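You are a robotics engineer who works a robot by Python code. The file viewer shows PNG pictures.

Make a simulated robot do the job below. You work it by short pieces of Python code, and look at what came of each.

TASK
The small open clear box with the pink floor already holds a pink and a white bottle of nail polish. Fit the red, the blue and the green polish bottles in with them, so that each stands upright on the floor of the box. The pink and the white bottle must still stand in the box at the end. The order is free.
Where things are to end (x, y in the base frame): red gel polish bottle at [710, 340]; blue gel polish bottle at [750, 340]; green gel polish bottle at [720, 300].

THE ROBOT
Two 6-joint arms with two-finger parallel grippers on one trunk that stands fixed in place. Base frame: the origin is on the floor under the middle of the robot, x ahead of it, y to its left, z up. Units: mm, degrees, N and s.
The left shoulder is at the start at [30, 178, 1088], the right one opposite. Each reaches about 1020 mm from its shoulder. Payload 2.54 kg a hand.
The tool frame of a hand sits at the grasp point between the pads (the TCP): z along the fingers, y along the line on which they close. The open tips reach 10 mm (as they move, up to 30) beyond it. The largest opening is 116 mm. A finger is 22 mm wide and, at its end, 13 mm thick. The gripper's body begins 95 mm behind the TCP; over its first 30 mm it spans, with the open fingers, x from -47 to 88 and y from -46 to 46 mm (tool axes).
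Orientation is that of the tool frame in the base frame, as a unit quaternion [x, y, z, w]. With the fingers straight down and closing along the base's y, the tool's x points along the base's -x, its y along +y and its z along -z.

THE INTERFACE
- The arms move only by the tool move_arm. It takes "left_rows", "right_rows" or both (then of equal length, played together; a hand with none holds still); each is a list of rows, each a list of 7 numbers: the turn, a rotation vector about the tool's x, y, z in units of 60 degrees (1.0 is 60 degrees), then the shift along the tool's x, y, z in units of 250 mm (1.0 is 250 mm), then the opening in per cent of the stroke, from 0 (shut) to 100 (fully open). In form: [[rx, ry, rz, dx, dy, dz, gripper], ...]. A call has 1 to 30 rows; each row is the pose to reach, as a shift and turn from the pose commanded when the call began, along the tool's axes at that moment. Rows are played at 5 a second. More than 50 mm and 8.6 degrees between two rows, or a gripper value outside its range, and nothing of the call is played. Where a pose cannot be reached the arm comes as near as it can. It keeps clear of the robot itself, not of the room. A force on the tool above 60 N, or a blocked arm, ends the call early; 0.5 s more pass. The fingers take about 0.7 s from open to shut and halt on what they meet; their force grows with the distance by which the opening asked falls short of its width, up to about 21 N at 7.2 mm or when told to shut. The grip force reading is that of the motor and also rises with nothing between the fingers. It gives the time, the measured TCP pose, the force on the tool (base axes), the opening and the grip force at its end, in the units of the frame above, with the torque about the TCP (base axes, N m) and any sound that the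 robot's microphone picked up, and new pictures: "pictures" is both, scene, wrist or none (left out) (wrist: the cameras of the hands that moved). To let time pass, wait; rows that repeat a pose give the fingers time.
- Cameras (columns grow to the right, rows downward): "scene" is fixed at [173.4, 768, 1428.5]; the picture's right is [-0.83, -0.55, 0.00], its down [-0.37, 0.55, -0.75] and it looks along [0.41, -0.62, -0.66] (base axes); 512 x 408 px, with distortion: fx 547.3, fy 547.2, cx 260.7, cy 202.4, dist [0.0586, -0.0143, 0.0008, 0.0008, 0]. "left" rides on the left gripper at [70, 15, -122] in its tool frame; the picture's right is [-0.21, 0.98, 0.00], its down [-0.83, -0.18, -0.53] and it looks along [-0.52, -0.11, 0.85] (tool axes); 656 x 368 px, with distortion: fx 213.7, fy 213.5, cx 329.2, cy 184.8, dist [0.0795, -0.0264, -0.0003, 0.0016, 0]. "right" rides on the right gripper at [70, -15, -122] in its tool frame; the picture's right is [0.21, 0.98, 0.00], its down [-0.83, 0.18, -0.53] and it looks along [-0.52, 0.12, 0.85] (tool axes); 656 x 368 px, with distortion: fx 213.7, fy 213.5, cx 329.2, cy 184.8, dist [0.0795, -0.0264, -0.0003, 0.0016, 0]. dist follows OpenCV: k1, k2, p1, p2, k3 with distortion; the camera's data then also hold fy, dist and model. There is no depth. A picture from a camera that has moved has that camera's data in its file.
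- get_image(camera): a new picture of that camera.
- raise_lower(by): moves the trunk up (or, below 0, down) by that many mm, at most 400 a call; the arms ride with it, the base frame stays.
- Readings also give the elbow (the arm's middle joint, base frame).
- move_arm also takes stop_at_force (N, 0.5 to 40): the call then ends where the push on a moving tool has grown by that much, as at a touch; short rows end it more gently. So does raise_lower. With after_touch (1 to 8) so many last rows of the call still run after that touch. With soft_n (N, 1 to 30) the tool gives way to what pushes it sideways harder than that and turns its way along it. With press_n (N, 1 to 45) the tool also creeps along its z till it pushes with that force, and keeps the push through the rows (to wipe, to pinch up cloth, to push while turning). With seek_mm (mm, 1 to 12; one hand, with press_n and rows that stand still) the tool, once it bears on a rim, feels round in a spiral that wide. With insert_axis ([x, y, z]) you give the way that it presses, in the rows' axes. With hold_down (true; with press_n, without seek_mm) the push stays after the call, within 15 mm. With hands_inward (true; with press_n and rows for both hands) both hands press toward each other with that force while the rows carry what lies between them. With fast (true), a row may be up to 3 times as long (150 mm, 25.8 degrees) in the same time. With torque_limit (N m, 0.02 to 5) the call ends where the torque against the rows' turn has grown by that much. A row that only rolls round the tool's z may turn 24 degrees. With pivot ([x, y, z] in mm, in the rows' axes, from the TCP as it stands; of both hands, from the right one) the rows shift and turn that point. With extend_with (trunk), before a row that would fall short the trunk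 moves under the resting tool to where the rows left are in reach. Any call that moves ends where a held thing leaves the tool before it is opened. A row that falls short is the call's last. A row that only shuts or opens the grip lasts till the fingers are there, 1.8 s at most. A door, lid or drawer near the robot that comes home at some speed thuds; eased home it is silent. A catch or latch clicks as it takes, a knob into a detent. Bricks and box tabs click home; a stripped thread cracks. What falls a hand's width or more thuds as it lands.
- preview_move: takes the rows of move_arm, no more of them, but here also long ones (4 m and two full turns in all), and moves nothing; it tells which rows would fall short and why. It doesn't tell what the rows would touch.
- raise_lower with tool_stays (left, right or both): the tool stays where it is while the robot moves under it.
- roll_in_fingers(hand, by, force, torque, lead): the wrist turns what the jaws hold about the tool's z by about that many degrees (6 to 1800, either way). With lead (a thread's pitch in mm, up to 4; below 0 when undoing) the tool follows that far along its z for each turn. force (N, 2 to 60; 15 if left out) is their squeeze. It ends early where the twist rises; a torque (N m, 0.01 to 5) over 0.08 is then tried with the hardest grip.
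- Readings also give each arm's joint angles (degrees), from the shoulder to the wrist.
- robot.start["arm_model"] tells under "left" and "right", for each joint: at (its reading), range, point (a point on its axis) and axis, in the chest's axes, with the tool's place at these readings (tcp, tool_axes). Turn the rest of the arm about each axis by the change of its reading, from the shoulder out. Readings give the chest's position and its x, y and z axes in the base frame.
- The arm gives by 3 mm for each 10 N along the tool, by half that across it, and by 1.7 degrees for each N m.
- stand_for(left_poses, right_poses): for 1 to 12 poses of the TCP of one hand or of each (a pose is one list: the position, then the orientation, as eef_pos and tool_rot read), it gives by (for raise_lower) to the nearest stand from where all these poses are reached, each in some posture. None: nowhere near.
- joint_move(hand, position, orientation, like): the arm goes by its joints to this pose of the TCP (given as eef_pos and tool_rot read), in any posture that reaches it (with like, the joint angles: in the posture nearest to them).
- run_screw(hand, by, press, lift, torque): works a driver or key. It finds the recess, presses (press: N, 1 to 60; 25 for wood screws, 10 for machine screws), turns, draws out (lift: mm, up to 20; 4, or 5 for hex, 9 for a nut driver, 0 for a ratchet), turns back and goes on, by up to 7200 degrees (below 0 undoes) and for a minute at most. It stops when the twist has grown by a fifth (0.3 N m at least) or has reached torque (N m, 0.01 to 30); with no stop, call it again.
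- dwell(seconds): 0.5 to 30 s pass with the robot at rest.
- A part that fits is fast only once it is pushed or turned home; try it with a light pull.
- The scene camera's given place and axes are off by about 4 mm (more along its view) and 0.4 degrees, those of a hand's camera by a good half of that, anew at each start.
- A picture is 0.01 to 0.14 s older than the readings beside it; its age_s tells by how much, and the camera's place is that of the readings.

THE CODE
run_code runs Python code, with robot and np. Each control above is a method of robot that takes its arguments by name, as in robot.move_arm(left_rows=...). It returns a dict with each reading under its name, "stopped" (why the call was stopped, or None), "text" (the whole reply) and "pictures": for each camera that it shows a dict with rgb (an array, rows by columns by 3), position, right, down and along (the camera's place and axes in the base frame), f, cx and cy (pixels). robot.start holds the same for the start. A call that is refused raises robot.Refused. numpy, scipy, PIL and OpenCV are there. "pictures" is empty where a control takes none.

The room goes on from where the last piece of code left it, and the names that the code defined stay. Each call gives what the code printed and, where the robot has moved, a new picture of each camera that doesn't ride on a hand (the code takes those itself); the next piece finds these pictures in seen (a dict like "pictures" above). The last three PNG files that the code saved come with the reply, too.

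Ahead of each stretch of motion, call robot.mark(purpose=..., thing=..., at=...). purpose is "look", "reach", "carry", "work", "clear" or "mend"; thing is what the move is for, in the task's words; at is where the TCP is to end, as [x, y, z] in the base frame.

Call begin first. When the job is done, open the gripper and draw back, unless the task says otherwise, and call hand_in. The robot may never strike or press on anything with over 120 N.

Request:
begin()

```text
The code runs in /workdir/runs/start0.
t: 0.0
left_eef_pos: [280.7, 406.4, 996.8]
left_tool_rot: [0.0, 1.0, -0.001, -0.001]
left_force: [0.2, 0.4, -0.1]
left_torque: [-0.02, -0.01, 0.0]
left_opening: 116.3
left_grip_force: 0.1
left_joint angles: [42.4, -3.8, 0.0, 127.1, 0.1, 89.9, -42.4]
left_elbow: [13.7, 164.7, 1442.0]
right_eef_pos: [550.6, 31.5, 1020.0]
right_tool_rot: [-0.001, 1.0, -0.001, 0.0]
right_force: [0.0, 0.4, 0.2]
right_torque: [0.0, -0.02, -0.02]
right_opening: 115.9
right_grip_force: 0.0
right_joint angles: [-21.9, 27.0, 0.0, 114.4, 0.0, 89.9, 21.9]
right_elbow: [178.2, -116.9, 1404.2]
trunk travel left (down, up): [-136.0, 404.0]
chest position: [2.7, 0.6, 1086.2]
chest axes: [[1.0, 0.0, -0.0022], [0.0, 1.0, -0.0011], [0.0022, 0.0011, 1.0]]
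at 0 s; pictures: scene
```

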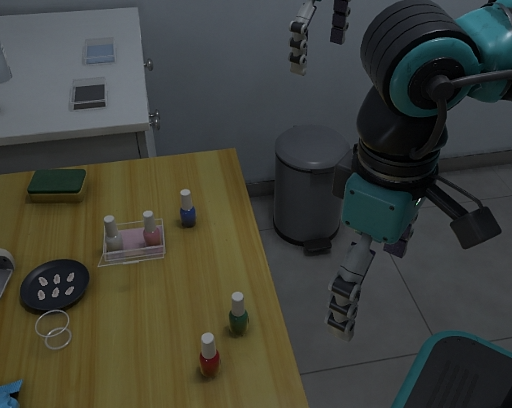

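```python
from PIL import Image
import cv2
print(robot.start.keys())
print(robot.start['arm_model'])
P0={}
for c in ['scene','left','right']:
    r=robot.get_image(camera=c)
    p=r['pictures'][c]; P0[c]=p
    print(c,{k:v for k,v in p.items() if k!='rgb'})
    im=Image.fromarray(p['rgb']); im=im.resize((im.width*2,im.height*2),Image.LANCZOS); im.save(c+'.png')
```

```text
dict_keys(['stopped', 'text', 't', 'left_eef_pos', 'left_tool_rot', 'left_force', 'left_torque', 'left_opening', 'left_grip_force', 'left_joint angles', 'left_elbow', 'right_eef_pos', 'right_tool_rot', 'right_force', 'right_torque', 'right_opening', 'right_grip_force', 'right_joint angles', 'right_elbow', 'trunk travel left (down, up)', 'chest position', 'chest axes', 'pictures', 'arm_model'])
{'left': {'at': [42.38, -3.79, 0.0, 127.14, 0.05, 89.94, -42.38], 'range': [[-129.0, 129.0], [-52.0, 84.0], [0.0, 0.0], [28.0, 167.0], [-164.0, 164.0], [-115.0, 115.0], [-172.0, 172.0]], 'point': [[28.0, 177.1, -162.2], [27.6, 177.0, 1.6], [22.2, 172.1, 107.4], [9.6, 160.8, 354.3], [202.2, 336.4, 157.9], [276.1, 403.8, 158.1], [276.3, 403.9, 93.1]], 'axis': [[-0.0022, -0.0011, 1.0], [0.0, 0.0, 0.0], [0.0, 0.0, 0.0], [0.0, 0.0, 0.0], [-0.7387, -0.674, -0.0023], [-0.674, 0.7387, -0.0016], [-0.0035, -0.001, 1.0]], 'slides': [False, False, False, False, False, False, False], 'tcp': [277.0, 404.1, -86.9], 'tool_axes': [[-1.0, 0.0, -0.0035], [0.0, 1.0, 0.001], [0.0035, 0.001, -1.0]]}, 'right': {'at': [-21.87, 27.04, 0.0, 114.37, -0.02, 89.93, 21.87], 'range': [[-129.0, 129.0], [-52.0, 84.0], [0.0, 0.0], [28.0, 167.0], [-164.0, 164.0], [-115.0, 115.0], [-172.0, 172.0]], 'point': [[28.0, -179.1, -162.6], [27.6, -179.3, 1.2], [72.2, -161.4, 95.8], [176.1, -119.7, 316.5], [452.4, -8.8, 182.6], [545.2, 28.4, 182.8], [545.4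, 28.5, 117.8]], 'axis': [[0.0022, 0.0011, -1.0], [0.0, 0.0, 0.0], [0.0, 0.0, 0.0], [0.0, 0.0, 0.0], [0.928, 0.3725, 0.0024], [-0.3725, 0.928, -0.0002], [0.0034, 0.0011, -1.0]], 'slides': [False, False, False, False, False, False, False], 'tcp': [546.0, 28.7, -62.2], 'tool_axes': [[-1.0, 0.0, -0.0034], [0.0, 1.0, 0.0011], [0.0034, 0.0011, -1.0]]}}
scene {'position': array([ 173.4,  768. , 1428.5]), 'right': array([-0.8322, -0.5545,  0.    ]), 'down': array([-0.368 ,  0.5522, -0.7481]), 'along': array([ 0.4148, -0.6225, -0.6636]), 'f': 547.3, 'cx': 260.7, 'cy': 202.4, 'fy': 547.2, 'dist': array([ 0.0586, -0.0143,  0.0008,  0.0008,  0.    ]), 'model': 'radial', 'age_s': 0.101}
left {'position': array([ 212.6,  421.3, 1117.5]), 'right': array([ 2.141e-01,  9.768e-01, -6.000e-04]), 'down': array([ 0.8261, -0.1808,  0.5337]), 'along': array([ 0.5213, -0.1148, -0.8457]), 'f': 213.7, 'cx': 329.2, 'cy': 184.8, 'fy': 213.5, 'dist': array([ 0.0795, -0.0264, -0.0003,  0.0016,  0.    ]), 'model': 'radial', 'age_s': 0.039}
right {'position': array([ 481.1,   15.8, 1143.3]), 'right': array([-0.216 ,  0.9764, -0.0016]), 'down': array([0.8257, 0.1836, 0.5334]), 'along': array([ 0.5212,  0.1139, -0.8459]), 'f': 213.7, 'cx': 329.2, 'cy': 184.8, 'fy': 213.5, 'dist': array([ 0.0795, -0.0264, -0.0003,  0.0016,  0.    ]), 'model': 'radial', 'age_s': 0.033}
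at 0 s; pictures: scene.png, left.png, right.png
```

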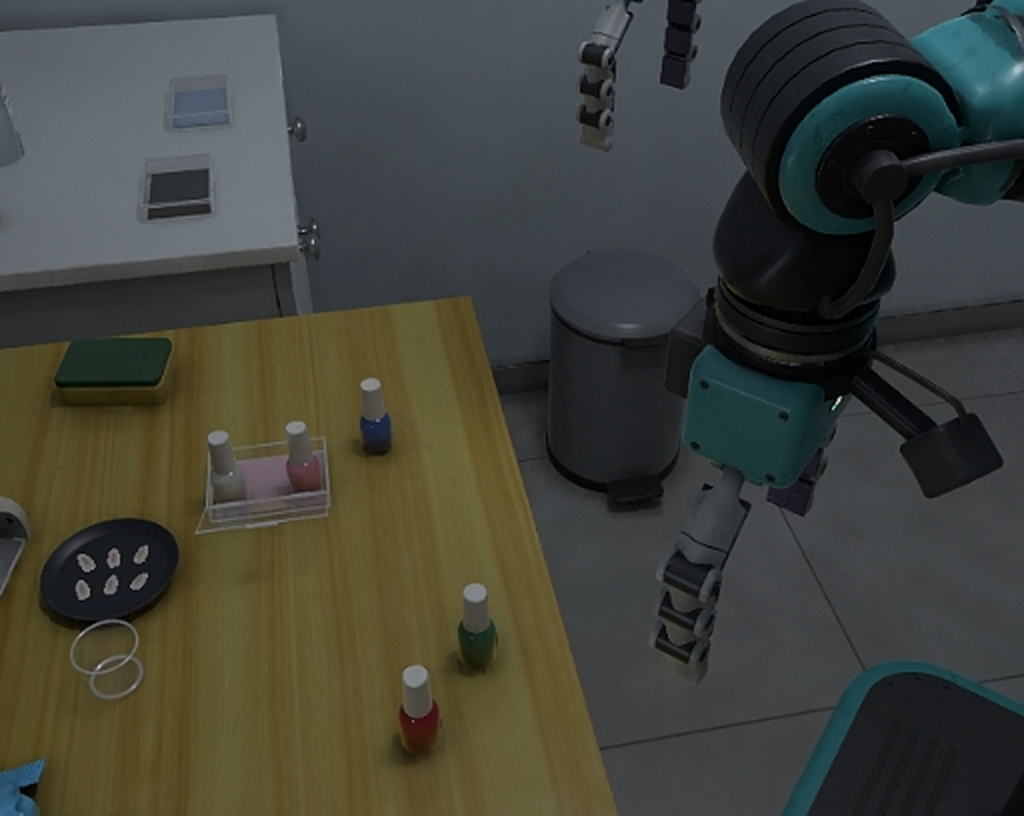

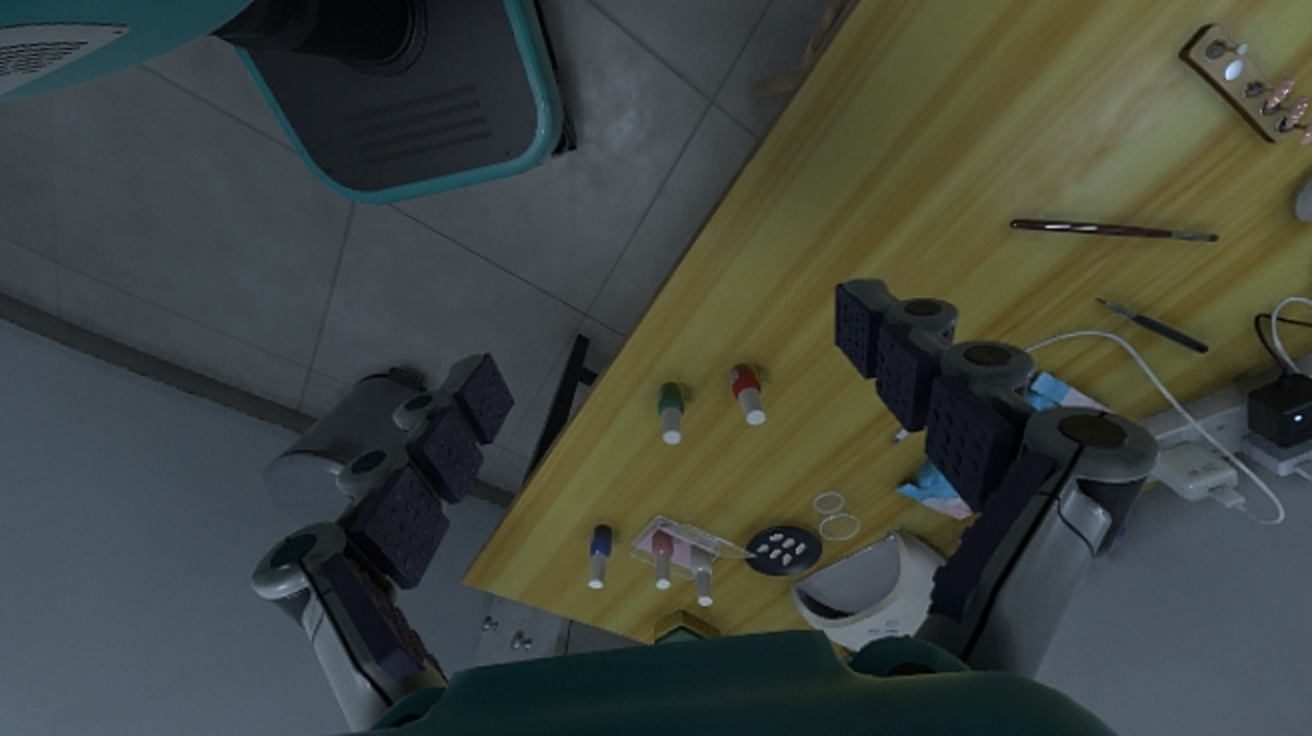

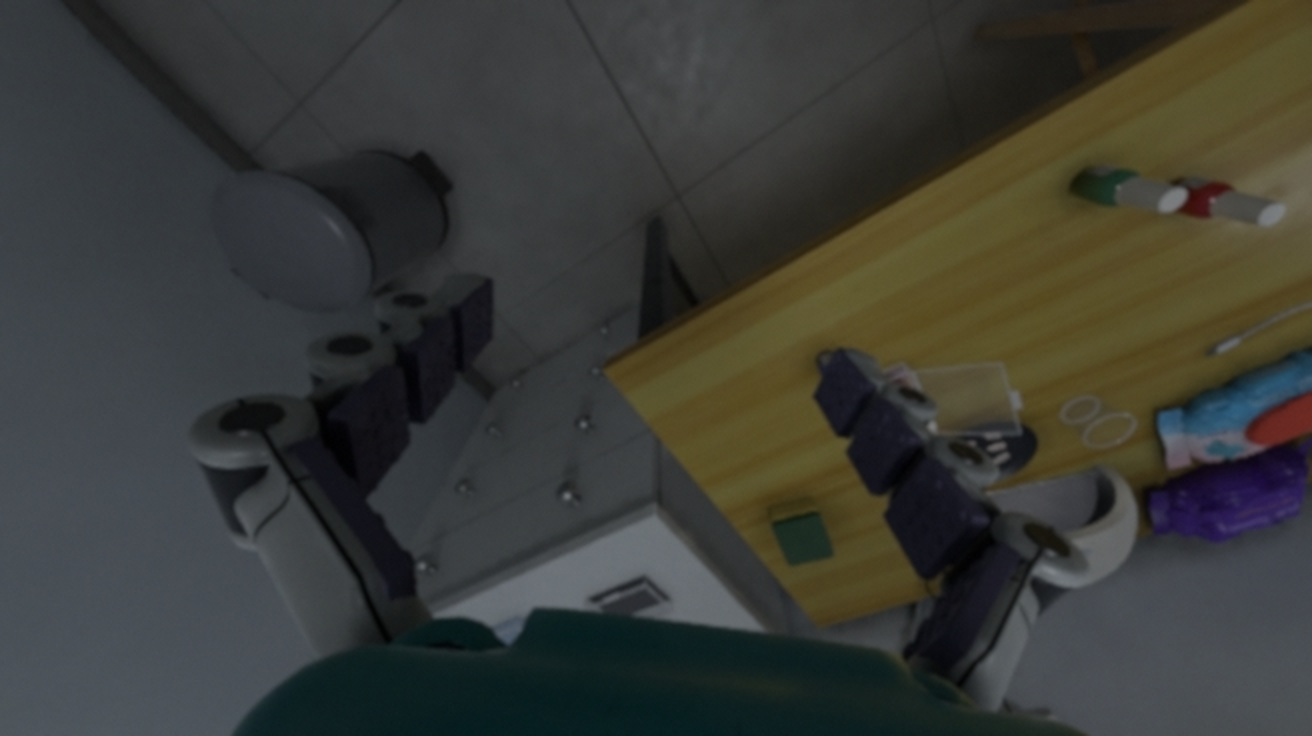

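```python
def crop(p,x0,y0,x1,y1,s,name,gain=1.0,grid=10,pts=None):
    a=p['rgb'][y0:y1,x0:x1].astype(np.float32)*gain
    a=np.clip(a,0,255).astype(np.uint8)
    a=cv2.resize(a,None,fx=s,fy=s,interpolation=cv2.INTER_CUBIC)
    a=np.ascontiguousarray(a)
    if grid:
        for x in range((x0+grid-1)//grid*grid,x1,grid):
            X=int((x-x0+0.5)*s); cv2.line(a,(X,0),(X,8),(255,255,0),1); cv2.putText(a,str(x),(X-12,20),0,0.4,(255,255,0),1)
        for y in range((y0+grid-1)//grid*grid,y1,grid):
            Y=int((y-y0+0.5)*s); cv2.line(a,(0,Y),(8,Y),(255,255,0),1); cv2.putText(a,str(y),(10,Y+4),0,0.4,(255,255,0),1)
    if pts is not None:
        for q in pts:
            cv2.circle(a,(int((q[0]-x0+0.5)*s),int((q[1]-y0+0.5)*s)),2,(0,255,0),-1)
    Image.fromarray(a).save(name)
def avg(c,n=8):
    ps=[robot.get_image(camera=c)['pictures'][c] for i in range(n)]
    p=dict(ps[-1]); p['rgb']=np.mean([q['rgb'] for q in ps],axis=0)
    return p
S0=avg('scene'); L0=avg('left'); R0=avg('right')
crop(S0,85,180,215,280,9,'a.png',1.6)
crop(L0,280,170,400,315,7,'b.png',1.8)
crop(R0,400,60,656,260,5,'c.png',2)
```

```text
at 0 s; pictures: a.png, b.png, c.png
```

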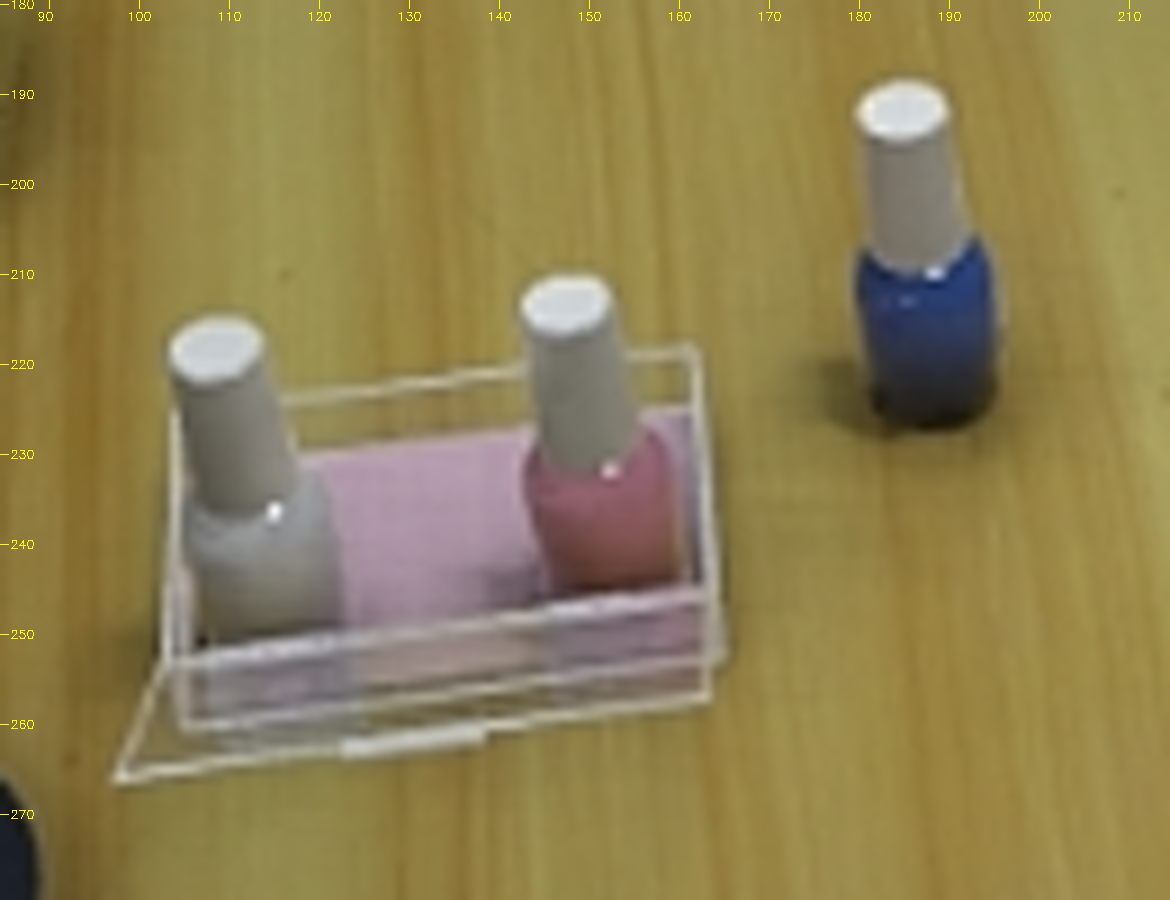

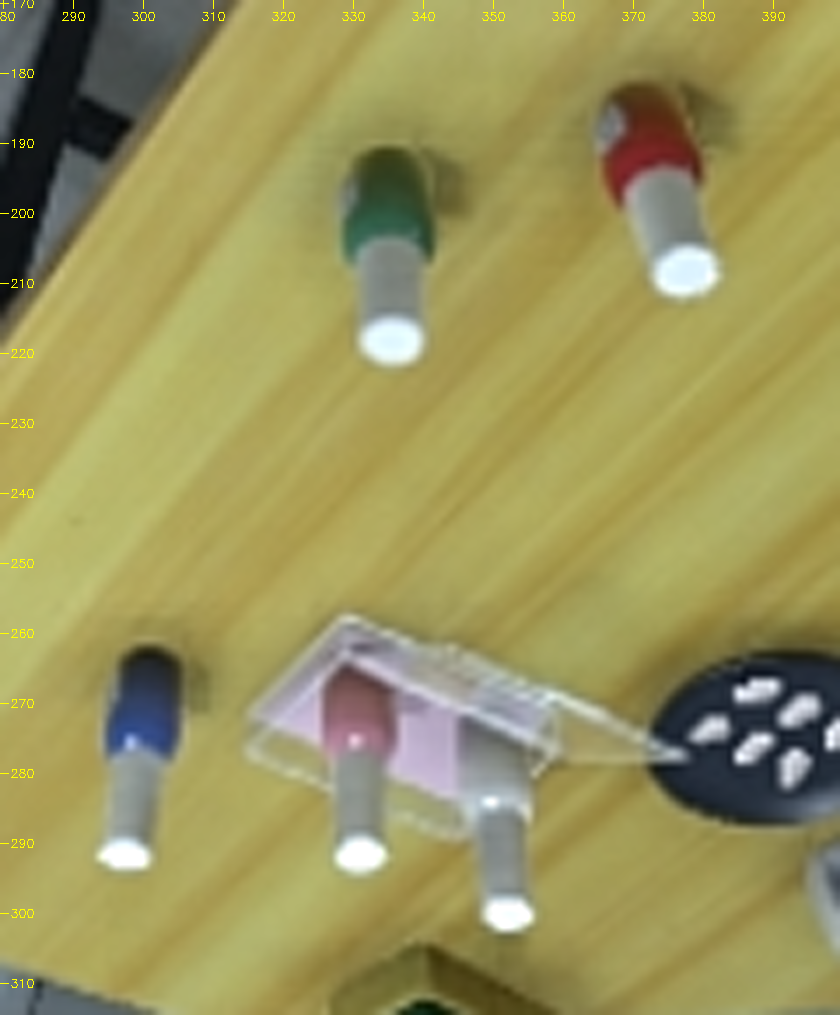

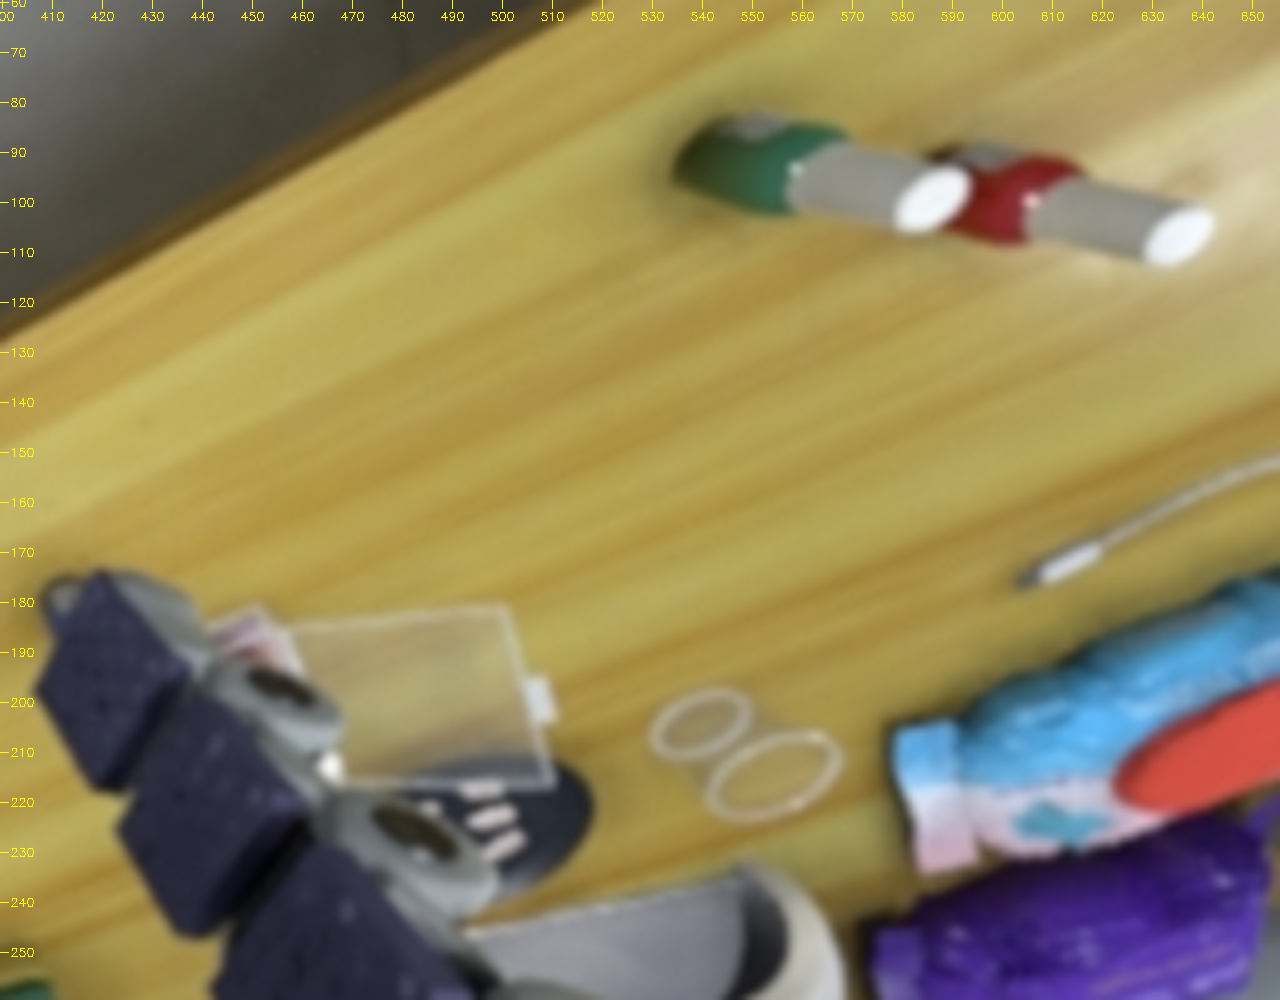

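```python
from scipy.spatial.transform import Rotation as Rot
def Kof(p): return np.array([[p['f'],0,p['cx']],[0,p['fy'],p['cy']],[0,0,1.]])
def Rof(p): return np.array([p['right'],p['down'],p['along']])
def ray(p,uv):
    n=cv2.undistortPointsIter(np.array([[uv]],float),Kof(p),np.array(p['dist']),None,None,(3,100,1e-9))[0,0]
    d=Rof(p).T@np.array([n[0],n[1],1]); return np.array(p['position']),d/np.linalg.norm(d)
def proj(p,X):
    X=np.atleast_2d(X).astype(float); Xc=(X-p['position'])@Rof(p).T
    return cv2.projectPoints(Xc,np.zeros(3),np.zeros(3),Kof(p),np.array(p['dist']))[0][:,0]
def onz(p,uv,z):
    o,d=ray(p,uv); return o+d*(z-o[2])/d[2]
def tri(obs):
    A=np.zeros((3,3));b=np.zeros(3)
    for p,uv in obs:
        o,d=ray(p,uv);M=np.eye(3)-np.outer(d,d);A+=M;b+=M@o
    X=np.linalg.solve(A,b)
    return X,[np.round(proj(p,X)[0]-uv,1) for p,uv in obs]
def blob(p,uv,r=9,frac=0.5):
    x,y=int(round(uv[0])),int(round(uv[1]))
    a=p['rgb'][y-r:y+r+1,x-r:x+r+1].astype(float).min(axis=2)
    a=cv2.resize(a,None,fx=4,fy=4,interpolation=cv2.INTER_CUBIC)
    c=a[4*r+2,4*r+2]
    m=(a>c*0.8).astype(np.uint8)
    n,lab=cv2.connectedComponents(m); m=lab==lab[4*r+2,4*r+2]
    ys,xs=np.nonzero(m)
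    return np.array([(xs.mean()+.5)/4-.5+x-r,(ys.mean()+.5)/4-.5+y-r])
np.set_printoptions(precision=1,suppress=True)
caps={'blue':[(S0,(185,191.7)),(L0,(297.3,291.7))],
'pink':[(S0,(147.5,213.3)),(L0,(331,291.7))],
'white':[(S0,(108.5,218.3)),(L0,(352,300))],
'green':[(S0,(237.5,296.5)),(L0,(335.5,218.3)),(R0,(586,99.5))],
'red':[(S0,(207.3,338)),(L0,(377.4,208)),(R0,(635.3,107))]}
for k,o in caps.items():
    o=[(p,blob(p,uv)) for p,uv in o]; caps[k]=o
    print(k,[uv for p,uv in o],tri(o), tri(o[:2])[0])
cor={'rim near -y':[(S0,(161.6,218.3)),(L0,(314.7,276.7))],
'rim near +y':[(S0,(163.5,245.5)),(L0,(329,263))],
'rim far +y':[(S0,(103,253.3)),(L0,(359.5,277))],
'bot near +y':[(S0,(164.5,252.5)),(L0,(329,257.7))],
'lid far':[(S0,(97.7,266)),(L0,(377.5,277.5)),(R0,(510,216))],
'lid near':[(S0,(163,257)),(L0,(344,262)),(R0,(500,181))]}
for k,o in cor.items(): print(k,tri(o))
crop(S0,180,280,270,390,9,'a.png',1.6)
```

```text
blue [array([184.8, 191.9]), array([297.4, 291.8])] (array([684.7, 238.5, 810.4]), [array([-0.,  0.]), array([-0., -0.])]) [684.7 238.5 810.4]
pink [array([147.4, 213.4]), array([331. , 291.6])] (array([697.6, 318.6, 813.8]), [array([-0.1,  0.4]), array([-0.2,  0.3])]) [697.6 318.6 813.8]
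white [array([108.5, 218.3]), array([352.1, 300.1])] (array([742. , 362.5, 813.9]), [array([-0. ,  0.4]), array([-0.1,  0.2])]) [742.  362.5 813.9]
green [array([237.1, 295.9]), array([335.5, 218.2]), array([585.7,  99.6])] (array([472.8, 376.1, 814.7]), [array([1.1, 0.2]), array([ 0. , -0.3]), array([-0.3,  1.5])]) [475.1 375.6 812.9]
red [array([207. , 337.6]), array([377.5, 208.4]), array([635.9, 106.8])] (array([465.5, 454.1, 814.6]), [array([1.3, 0.2]), array([ 0. , -0.4]), array([-0.4,  1.7])]) [467.8 454.  813.1]
rim near -y (array([720.7, 268.6, 751.5]), [array([-0. ,  0.4]), array([-0.1,  0.2])])
rim near +y (array([670.9, 319.7, 754. ]), [array([-0. ,  0.4]), array([-0.1,  0.2])])
rim far +y (array([743.6, 388.5, 753.8]), [array([-0. ,  0.1]), array([-0. ,  0.1])])
bot near +y (array([671.2, 319.7, 737. ]), [array([-0. ,  0.2]), array([-0.1,  0.1])])
lid far (array([691.8, 435.2, 796.1]), [array([1.7, 0.8]), array([ 0.4, -0. ]), array([-0.3,  1.3])])
lid near (array([622. , 366.2, 795.6]), [array([1.3, 0.8]), array([0.2, 0.1]), array([-0.3,  1.1])])
at 0 s; pictures: a.png
```

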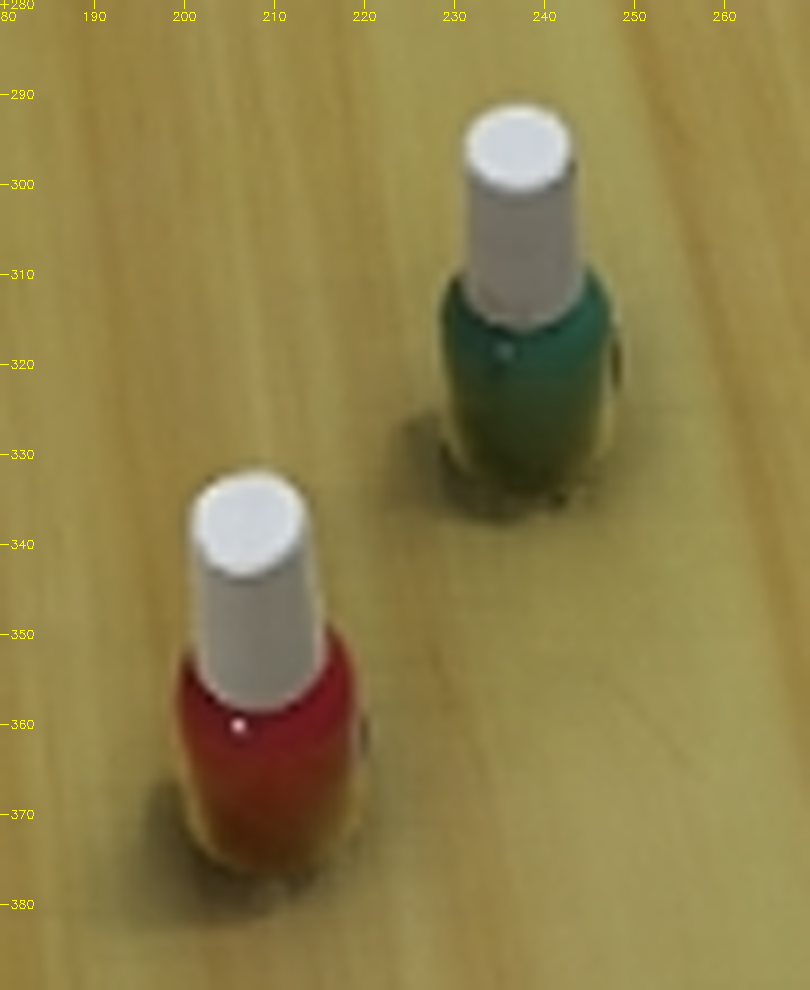

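```python
from scipy.interpolate import CubicSpline, PchipInterpolator
from scipy.spatial.transform import Slerp
RD=Rot.from_quat([0,1,0,0])
def RY(yaw): return Rot.from_euler('z',yaw,degrees=True)*RD
st=robot.start
cur={'p':np.array(st['left_eef_pos'],float),'R':Rot.from_quat(st['left_tool_rot']),'g':100.}
last=st
def torows(poses,base=None):
    b=base or cur; rows=[]
    for p,R,g in poses:
        rv=(b['R'].inv()*R).as_rotvec(degrees=True)/60
        d=b['R'].inv().apply(np.array(p)-b['p'])/250
        rows.append([*map(float,rv),*map(float,d),float(g)])
    return rows
def bez(pts,t):
    pts=[np.array(q,float) for q in pts]
    while len(pts)>1: pts=[a*(1-t)+b*t for a,b in zip(pts[:-1],pts[1:])]
    return pts[0]
def rounded(pts,r=40):
    pts=[np.array(q,float) for q in pts]; out=[pts[0]]
    for i in range(1,len(pts)-1):
        a,b,c=pts[i-1:i+2]; la=np.linalg.norm(b-a); lc=np.linalg.norm(c-b)
        ra=min(r,la*(0.9 if i==1 else .5)); rc=min(r,lc*(0.9 if i==len(pts)-2 else .5))
        out+=[bez([b+(a-b)/la*ra,b,b+(c-b)/lc*rc],t) for t in np.linspace(0,1,20)]
    out.append(pts[-1]); return np.array(out)
def path(wps,R,g,n,r=40,rot=(0,1),gr=(0,1)):
    c=rounded([cur['p']]+list(wps),r); s=np.r_[0,np.cumsum(np.linalg.norm(np.diff(c,axis=0),axis=1)+1e-9)]
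    sl=Slerp([0,1],Rot.concatenate([cur['R'],R])); out=[]
    ease=lambda t:(lambda t:0.25*t+0.75*(3*t*t-2*t**3))(np.clip(t,0,1))
    for i in range(1,n+1):
        t=i/n; e=ease(t)
        p=np.array([np.interp(e*s[-1],s,c[:,k]) for k in range(3)])
        out.append((p,sl(min(1,ease((t-rot[0])/(rot[1]-rot[0])))),cur['g']+(g-cur['g'])*np.clip((t-gr[0])/(gr[1]-gr[0]),0,1)))
    return out
def show(r):
    R=Rot.from_quat(r['left_tool_rot'])
    print('t',r['t'],'pos',r['left_eef_pos'],'rpy',np.round((R*RD.inv()).as_euler('xyz',degrees=True),2).tolist(),'F',r['left_force'],'T',r['left_torque'],'open',r['left_opening'],'gf',r['left_grip_force'],'stopped',r['stopped'])
    for l in r['text'].split('\n'):
        if 'sound' in l.lower() or 'heard' in l.lower(): print(l)
def play(poses,**kw):
    global last
    r=robot.move_arm(left_rows=torows(poses),**kw); last=r
    if r['stopped']:
        cur.update(p=np.array(r['left_eef_pos'],float),R=Rot.from_quat(r['left_tool_rot']))
    else:
        cur.update(p=np.array(poses[-1][0],float),R=poses[-1][1],g=poses[-1][2])
    show(r); return r
test=[([467,454,880],RY(43),40),([467,454,815],RY(43),40),([718,341,900],RY(43),40),([718,341,815],RY(43),40),([685,238,880],RY(-47),40),([755,335,900],RY(-47),40),([755,335,815],RY(-47),40),([474,376,815],RY(-47),40)]
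print(robot.preview_move(left_rows=torows(test))['text'])
print(robot.stand_for(left_poses=[list(p)+list(R.as_quat()) for p,R,g in test])['text'])
```

```text
every row is in reach
by: None
at 0 s; pictures: scene
```

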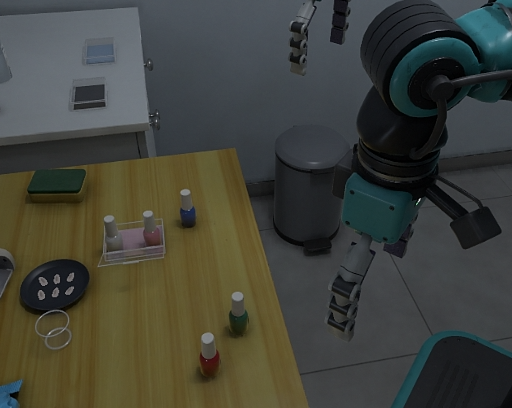

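```python
for p,R,g in test:
    print(p,robot.stand_for(left_poses=[[float(v) for v in list(p)+list(R.as_quat())]])['text'], '|', robot.preview_move(left_rows=torows([(p,R,g)]))['text'])
```

```text
[467, 454, 880] by: 0.0 | every row is in reach
[467, 454, 815] by: 0.0 | every row is in reach
[718, 341, 900] by: 0.0 | every row is in reach
[718, 341, 815] by: 0.0 | every row is in reach
[685, 238, 880] by: 0.0 | every row is in reach
[755, 335, 900] by: None | every row is in reach
[755, 335, 815] by: None | every row is in reach
[474, 376, 815] by: 0.0 | every row is in reach
at 0 s; pictures: scene
```

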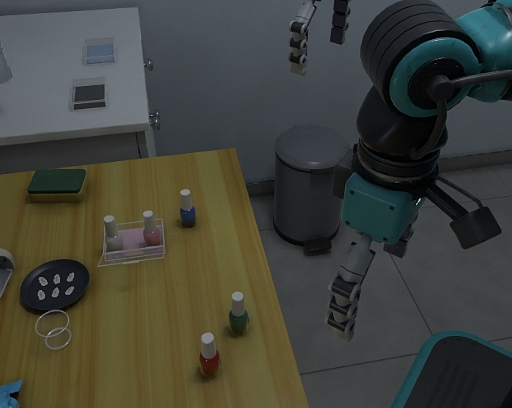

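```python
for x in [735,745,750,755,760,765,770,780,790]:
  for z in [815,880]:
    p=[x,335,z];R=RY(-47)
    print(p,robot.stand_for(left_poses=[[float(v) for v in list(p)+list(R.as_quat())]])['text'], '|', robot.preview_move(left_rows=torows([(p,R,40)]))['text'])
m=st['arm_model']['left'];P=np.array(m['point'])
print(np.linalg.norm(P[3]-P[1]),np.linalg.norm(P[4]-P[3]),np.linalg.norm(P[5]-P[4]),np.linalg.norm(P[5]-P[3]))
```

```text
[735, 335, 815] by: 0.0 | every row is in reach
[735, 335, 880] by: 0.0 | every row is in reach
[745, 335, 815] by: 0.0 | every row is in reach
[745, 335, 880] by: 0.0 | every row is in reach
[750, 335, 815] by: 0.0 | every row is in reach
[750, 335, 880] by: 0.0 | every row is in reach
[755, 335, 815] by: None | every row is in reach
[755, 335, 880] by: None | every row is in reach
[760, 335, 815] by: None | every row is in reach
[760, 335, 880] by: None | every row is in reach
[765, 335, 815] by: None | every row is in reach
[765, 335, 880] by: None | every row is in reach
[770, 335, 815] by: None | every row is in reach
[770, 335, 880] by: None | every row is in reach
[780, 335, 815] by: None | every row is in reach
[780, 335, 880] by: None | every row is in reach
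[790, 335, 815] by: None | every row is in reach
[790, 335, 880] by: None | every row is in reach
353.53038058984407 326.34809636337695 100.02004799039047 410.5675218523745
at 0 s; pictures: scene
```

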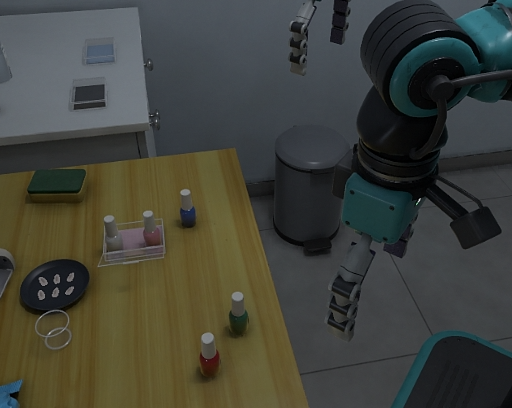

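```python
robot.mark(purpose='reach',thing='red gel polish bottle',at=[467,454,865])
r=play(path([[450,450,915],[467,454,865]],RY(43.4),38,11,r=60,gr=(0.1,0.8)))
S1=avg('scene');L1=avg('left')
crop(L1,0,0,656,368,2,'a.png',1.6,grid=50)
crop(S1,130,180,300,400,5,'b.png',1.8)
print(r['text'])
```

```text
t 3.6 pos [467.5, 453.5, 867.1] rpy [0.04, 0.11, 43.43] F [-0.2, 0.2, 1.3] T [-0.03, -0.01, 0.0] open 44.3 gf 0.0 stopped None
t: 3.6
left_eef_pos: [467.5, 453.5, 867.1]
left_tool_rot: [-0.37, 0.929, 0.0, -0.001]
left_force: [-0.2, 0.2, 1.3]
left_torque: [-0.03, -0.01, 0.0]
left_opening: 44.3
left_grip_force: 0.0
left_joint angles: [32.2, 36.8, 0.0, 141.8, 0.0, 89.9, 11.2]
left_elbow: [209.4, 289.1, 1372.1]
right_eef_pos: [550.7, 31.0, 1019.9]
right_tool_rot: [-0.001, 1.0, -0.001, 0.0]
right_force: [-0.4, 0.2, 0.9]
right_torque: [0.05, 0.03, -0.02]
right_opening: 115.9
right_grip_force: 0.0
right_joint angles: [-21.8, 26.9, 0.0, 114.4, -0.1, 90.0, 21.8]
right_elbow: [179.9, -119.7, 1402.4]
left joints allow a turn about the tool's z of: [180.0, -160.0]
trunk travel left (down, up): [-136.0, 404.0]
chest position: [3.4, 2.0, 1085.0]
chest axes: [[1.0, 0.0, -0.0029], [0.0, 1.0, -0.0014], [0.0029, 0.0014, 1.0]]
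at 4 s; pictures: scene, a.png, b.png
```

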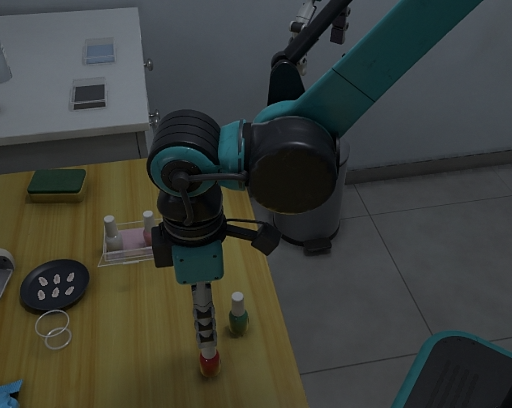

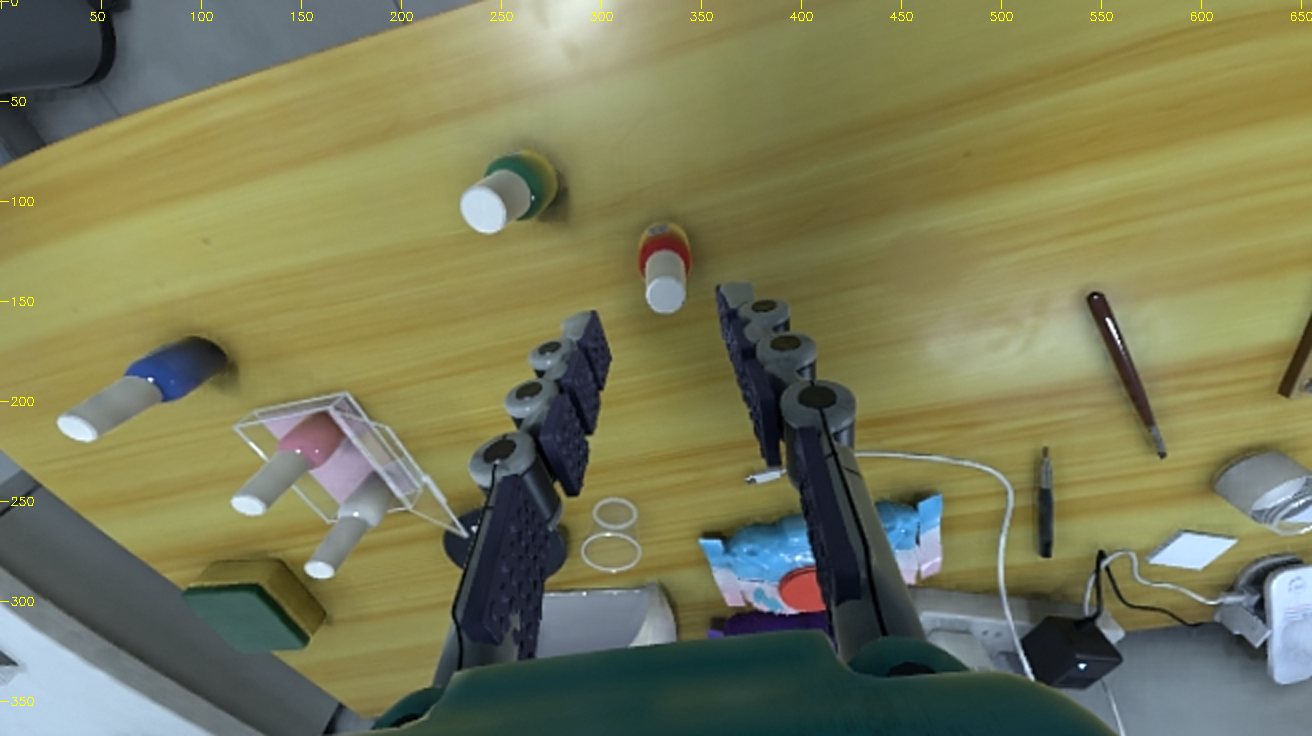

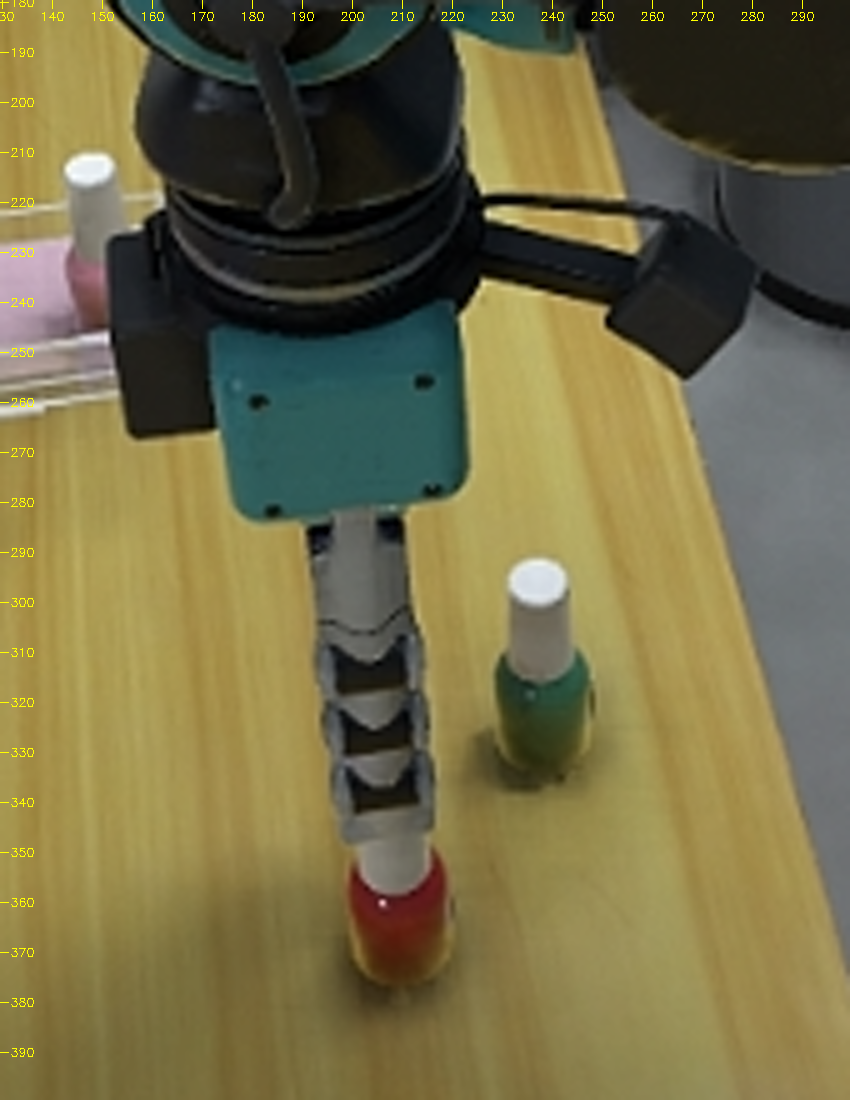

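```python
from scipy.optimize import least_squares
for p,n in [(S0,'scene'),(L0,'left'),(L1,'left'),(R0,'right'),(S1,'scene')]: p['cam']=n
def blob(p,uv,r=16,fr=0.85):
    x,y=int(round(uv[0])),int(round(uv[1]))
    a=p['rgb'][y-r:y+r+1,x-r:x+r+1].astype(float)[:,:,2]
    a=cv2.resize(a,None,fx=4,fy=4,interpolation=cv2.INTER_CUBIC)
    c=a[4*r+2,4*r+2]
    m=(a>c*fr).astype(np.uint8)
    n,lab=cv2.connectedComponents(m); m=lab==lab[4*r+2,4*r+2]
    ys,xs=np.nonzero(m)
    return np.array([(xs.mean()+.5)/4-.5+x-r,(ys.mean()+.5)/4-.5+y-r])
new={'blue':(38,213),'pink':(123,251.5),'white':(159,284.5),'green':(241,104),'red':(332,146.5)}
for k,uv in new.items():
    b=blob(L1,uv); print(k,b); caps[k].append((L1,b))
def adj(p,c):
    q=dict(p); M=Rof(p); q['position']=p['position']+M.T@c[:3]
    M2=Rot.from_rotvec(c[3:],degrees=True).as_matrix()@M
    q['right'],q['down'],q['along']=M2; return q
def BA(pts,extra=None):
    names=list(pts); X0=np.array([tri(pts[k])[0] for k in names]); cams=['scene','left','right']
    def f(x):
        C=dict(zip(cams,x[:18].reshape(3,6))); X=dict(zip(names,x[18:].reshape(-1,3))); res=[]
        res+=list(C['scene']/[2.5,2.5,5,.3,.3,.3])+list(C['left']/[1.4,1.4,2.5,.17,.17,.17])+list(C['right']/[1.4,1.4,2.5,.17,.17,.17])
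        for k in names:
            for p,uv in pts[k]: res+=list((proj(adj(p,C[p['cam']]),X[k])[0]-uv)/(0.3 if k in caps else 0.6))
        res+=[(X['red'][2]-X['green'][2])/.2,(X['red'][2]-X['blue'][2])/.2,(X['pink'][2]-X['white'][2])/.2]
        if extra: res+=list(extra(C,X))
        return np.array(res)
    s=least_squares(f,np.r_[np.zeros(18),X0.ravel()]); x=s.x
    C=dict(zip(cams,x[:18].reshape(3,6))); X=dict(zip(names,x[18:].reshape(-1,3)))
    print('cost',s.cost,len(s.fun)); 
    for k in C: print(k,np.round(C[k],2).tolist())
    for k in X: print(k,X[k],[np.round(proj(adj(p,C[p['cam']]),X[k])[0]-uv,1).tolist() for p,uv in pts[k]])
    return C,X
C,X=BA({**caps,**cor})
crop(L1,270,100,400,200,9,'a.png',1.8)
crop(L1,105,185,245,295,8,'b.png',1.6)
crop(L1,220,65,290,125,12,'c.png',1.6)
```

```text
blue [ 37.8 214. ]
pink [123.4 252.1]
white [159.2 284.5]
green [241.  104.8]
red [331.8 146.9]
cost 4.2697053563202445 83
scene [-0.3, 0.64, 2.59, 0.05, -0.13, 0.0]
left [-0.61, -0.81, -1.29, 0.0, -0.11, 0.03]
right [0.16, 0.76, 0.11, 0.08, 0.04, -0.11]
blue [678.3 241.9 814.3] [[0.1, -0.2], [0.2, -0.1], [-0.0, -0.0]]
pink [691.7 320.7 817.3] [[0.0, 0.0], [-0.0, 0.2], [0.0, -0.1]]
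white [735.7 364.1 817.3] [[0.0, 0.1], [-0.1, 0.2], [0.0, -0.0]]
green [472.7 376.6 814.3] [[-0.2, 0.1], [0.1, -0.2], [0.1, -0.1], [-0.2, -0.0]]
red [465.4 454.2 814.3] [[0.1, -0.1], [-0.2, -0.2], [-0.1, 0.1], [0.1, 0.1]]
rim near -y [714.3 271.2 755.6] [[-0.0, 0.1], [-0.1, 0.1]]
rim near +y [665.5 321.6 757.7] [[0.0, 0.1], [-0.1, 0.1]]
rim far +y [737.1 390.  757.7] [[-0.0, -0.1], [0.0, -0.1]]
bot near +y [665.7 321.8 740.8] [[-0.0, -0.0], [0.0, -0.0]]
lid far [691.6 435.1 796.2] [[0.1, 0.1], [0.0, 0.0], [-0.0, 0.2]]
lid near [621.7 366.2 795.6] [[0.0, 0.1], [-0.1, 0.2], [-0.0, 0.0]]
at 4 s; pictures: a.png, b.png, c.png
```

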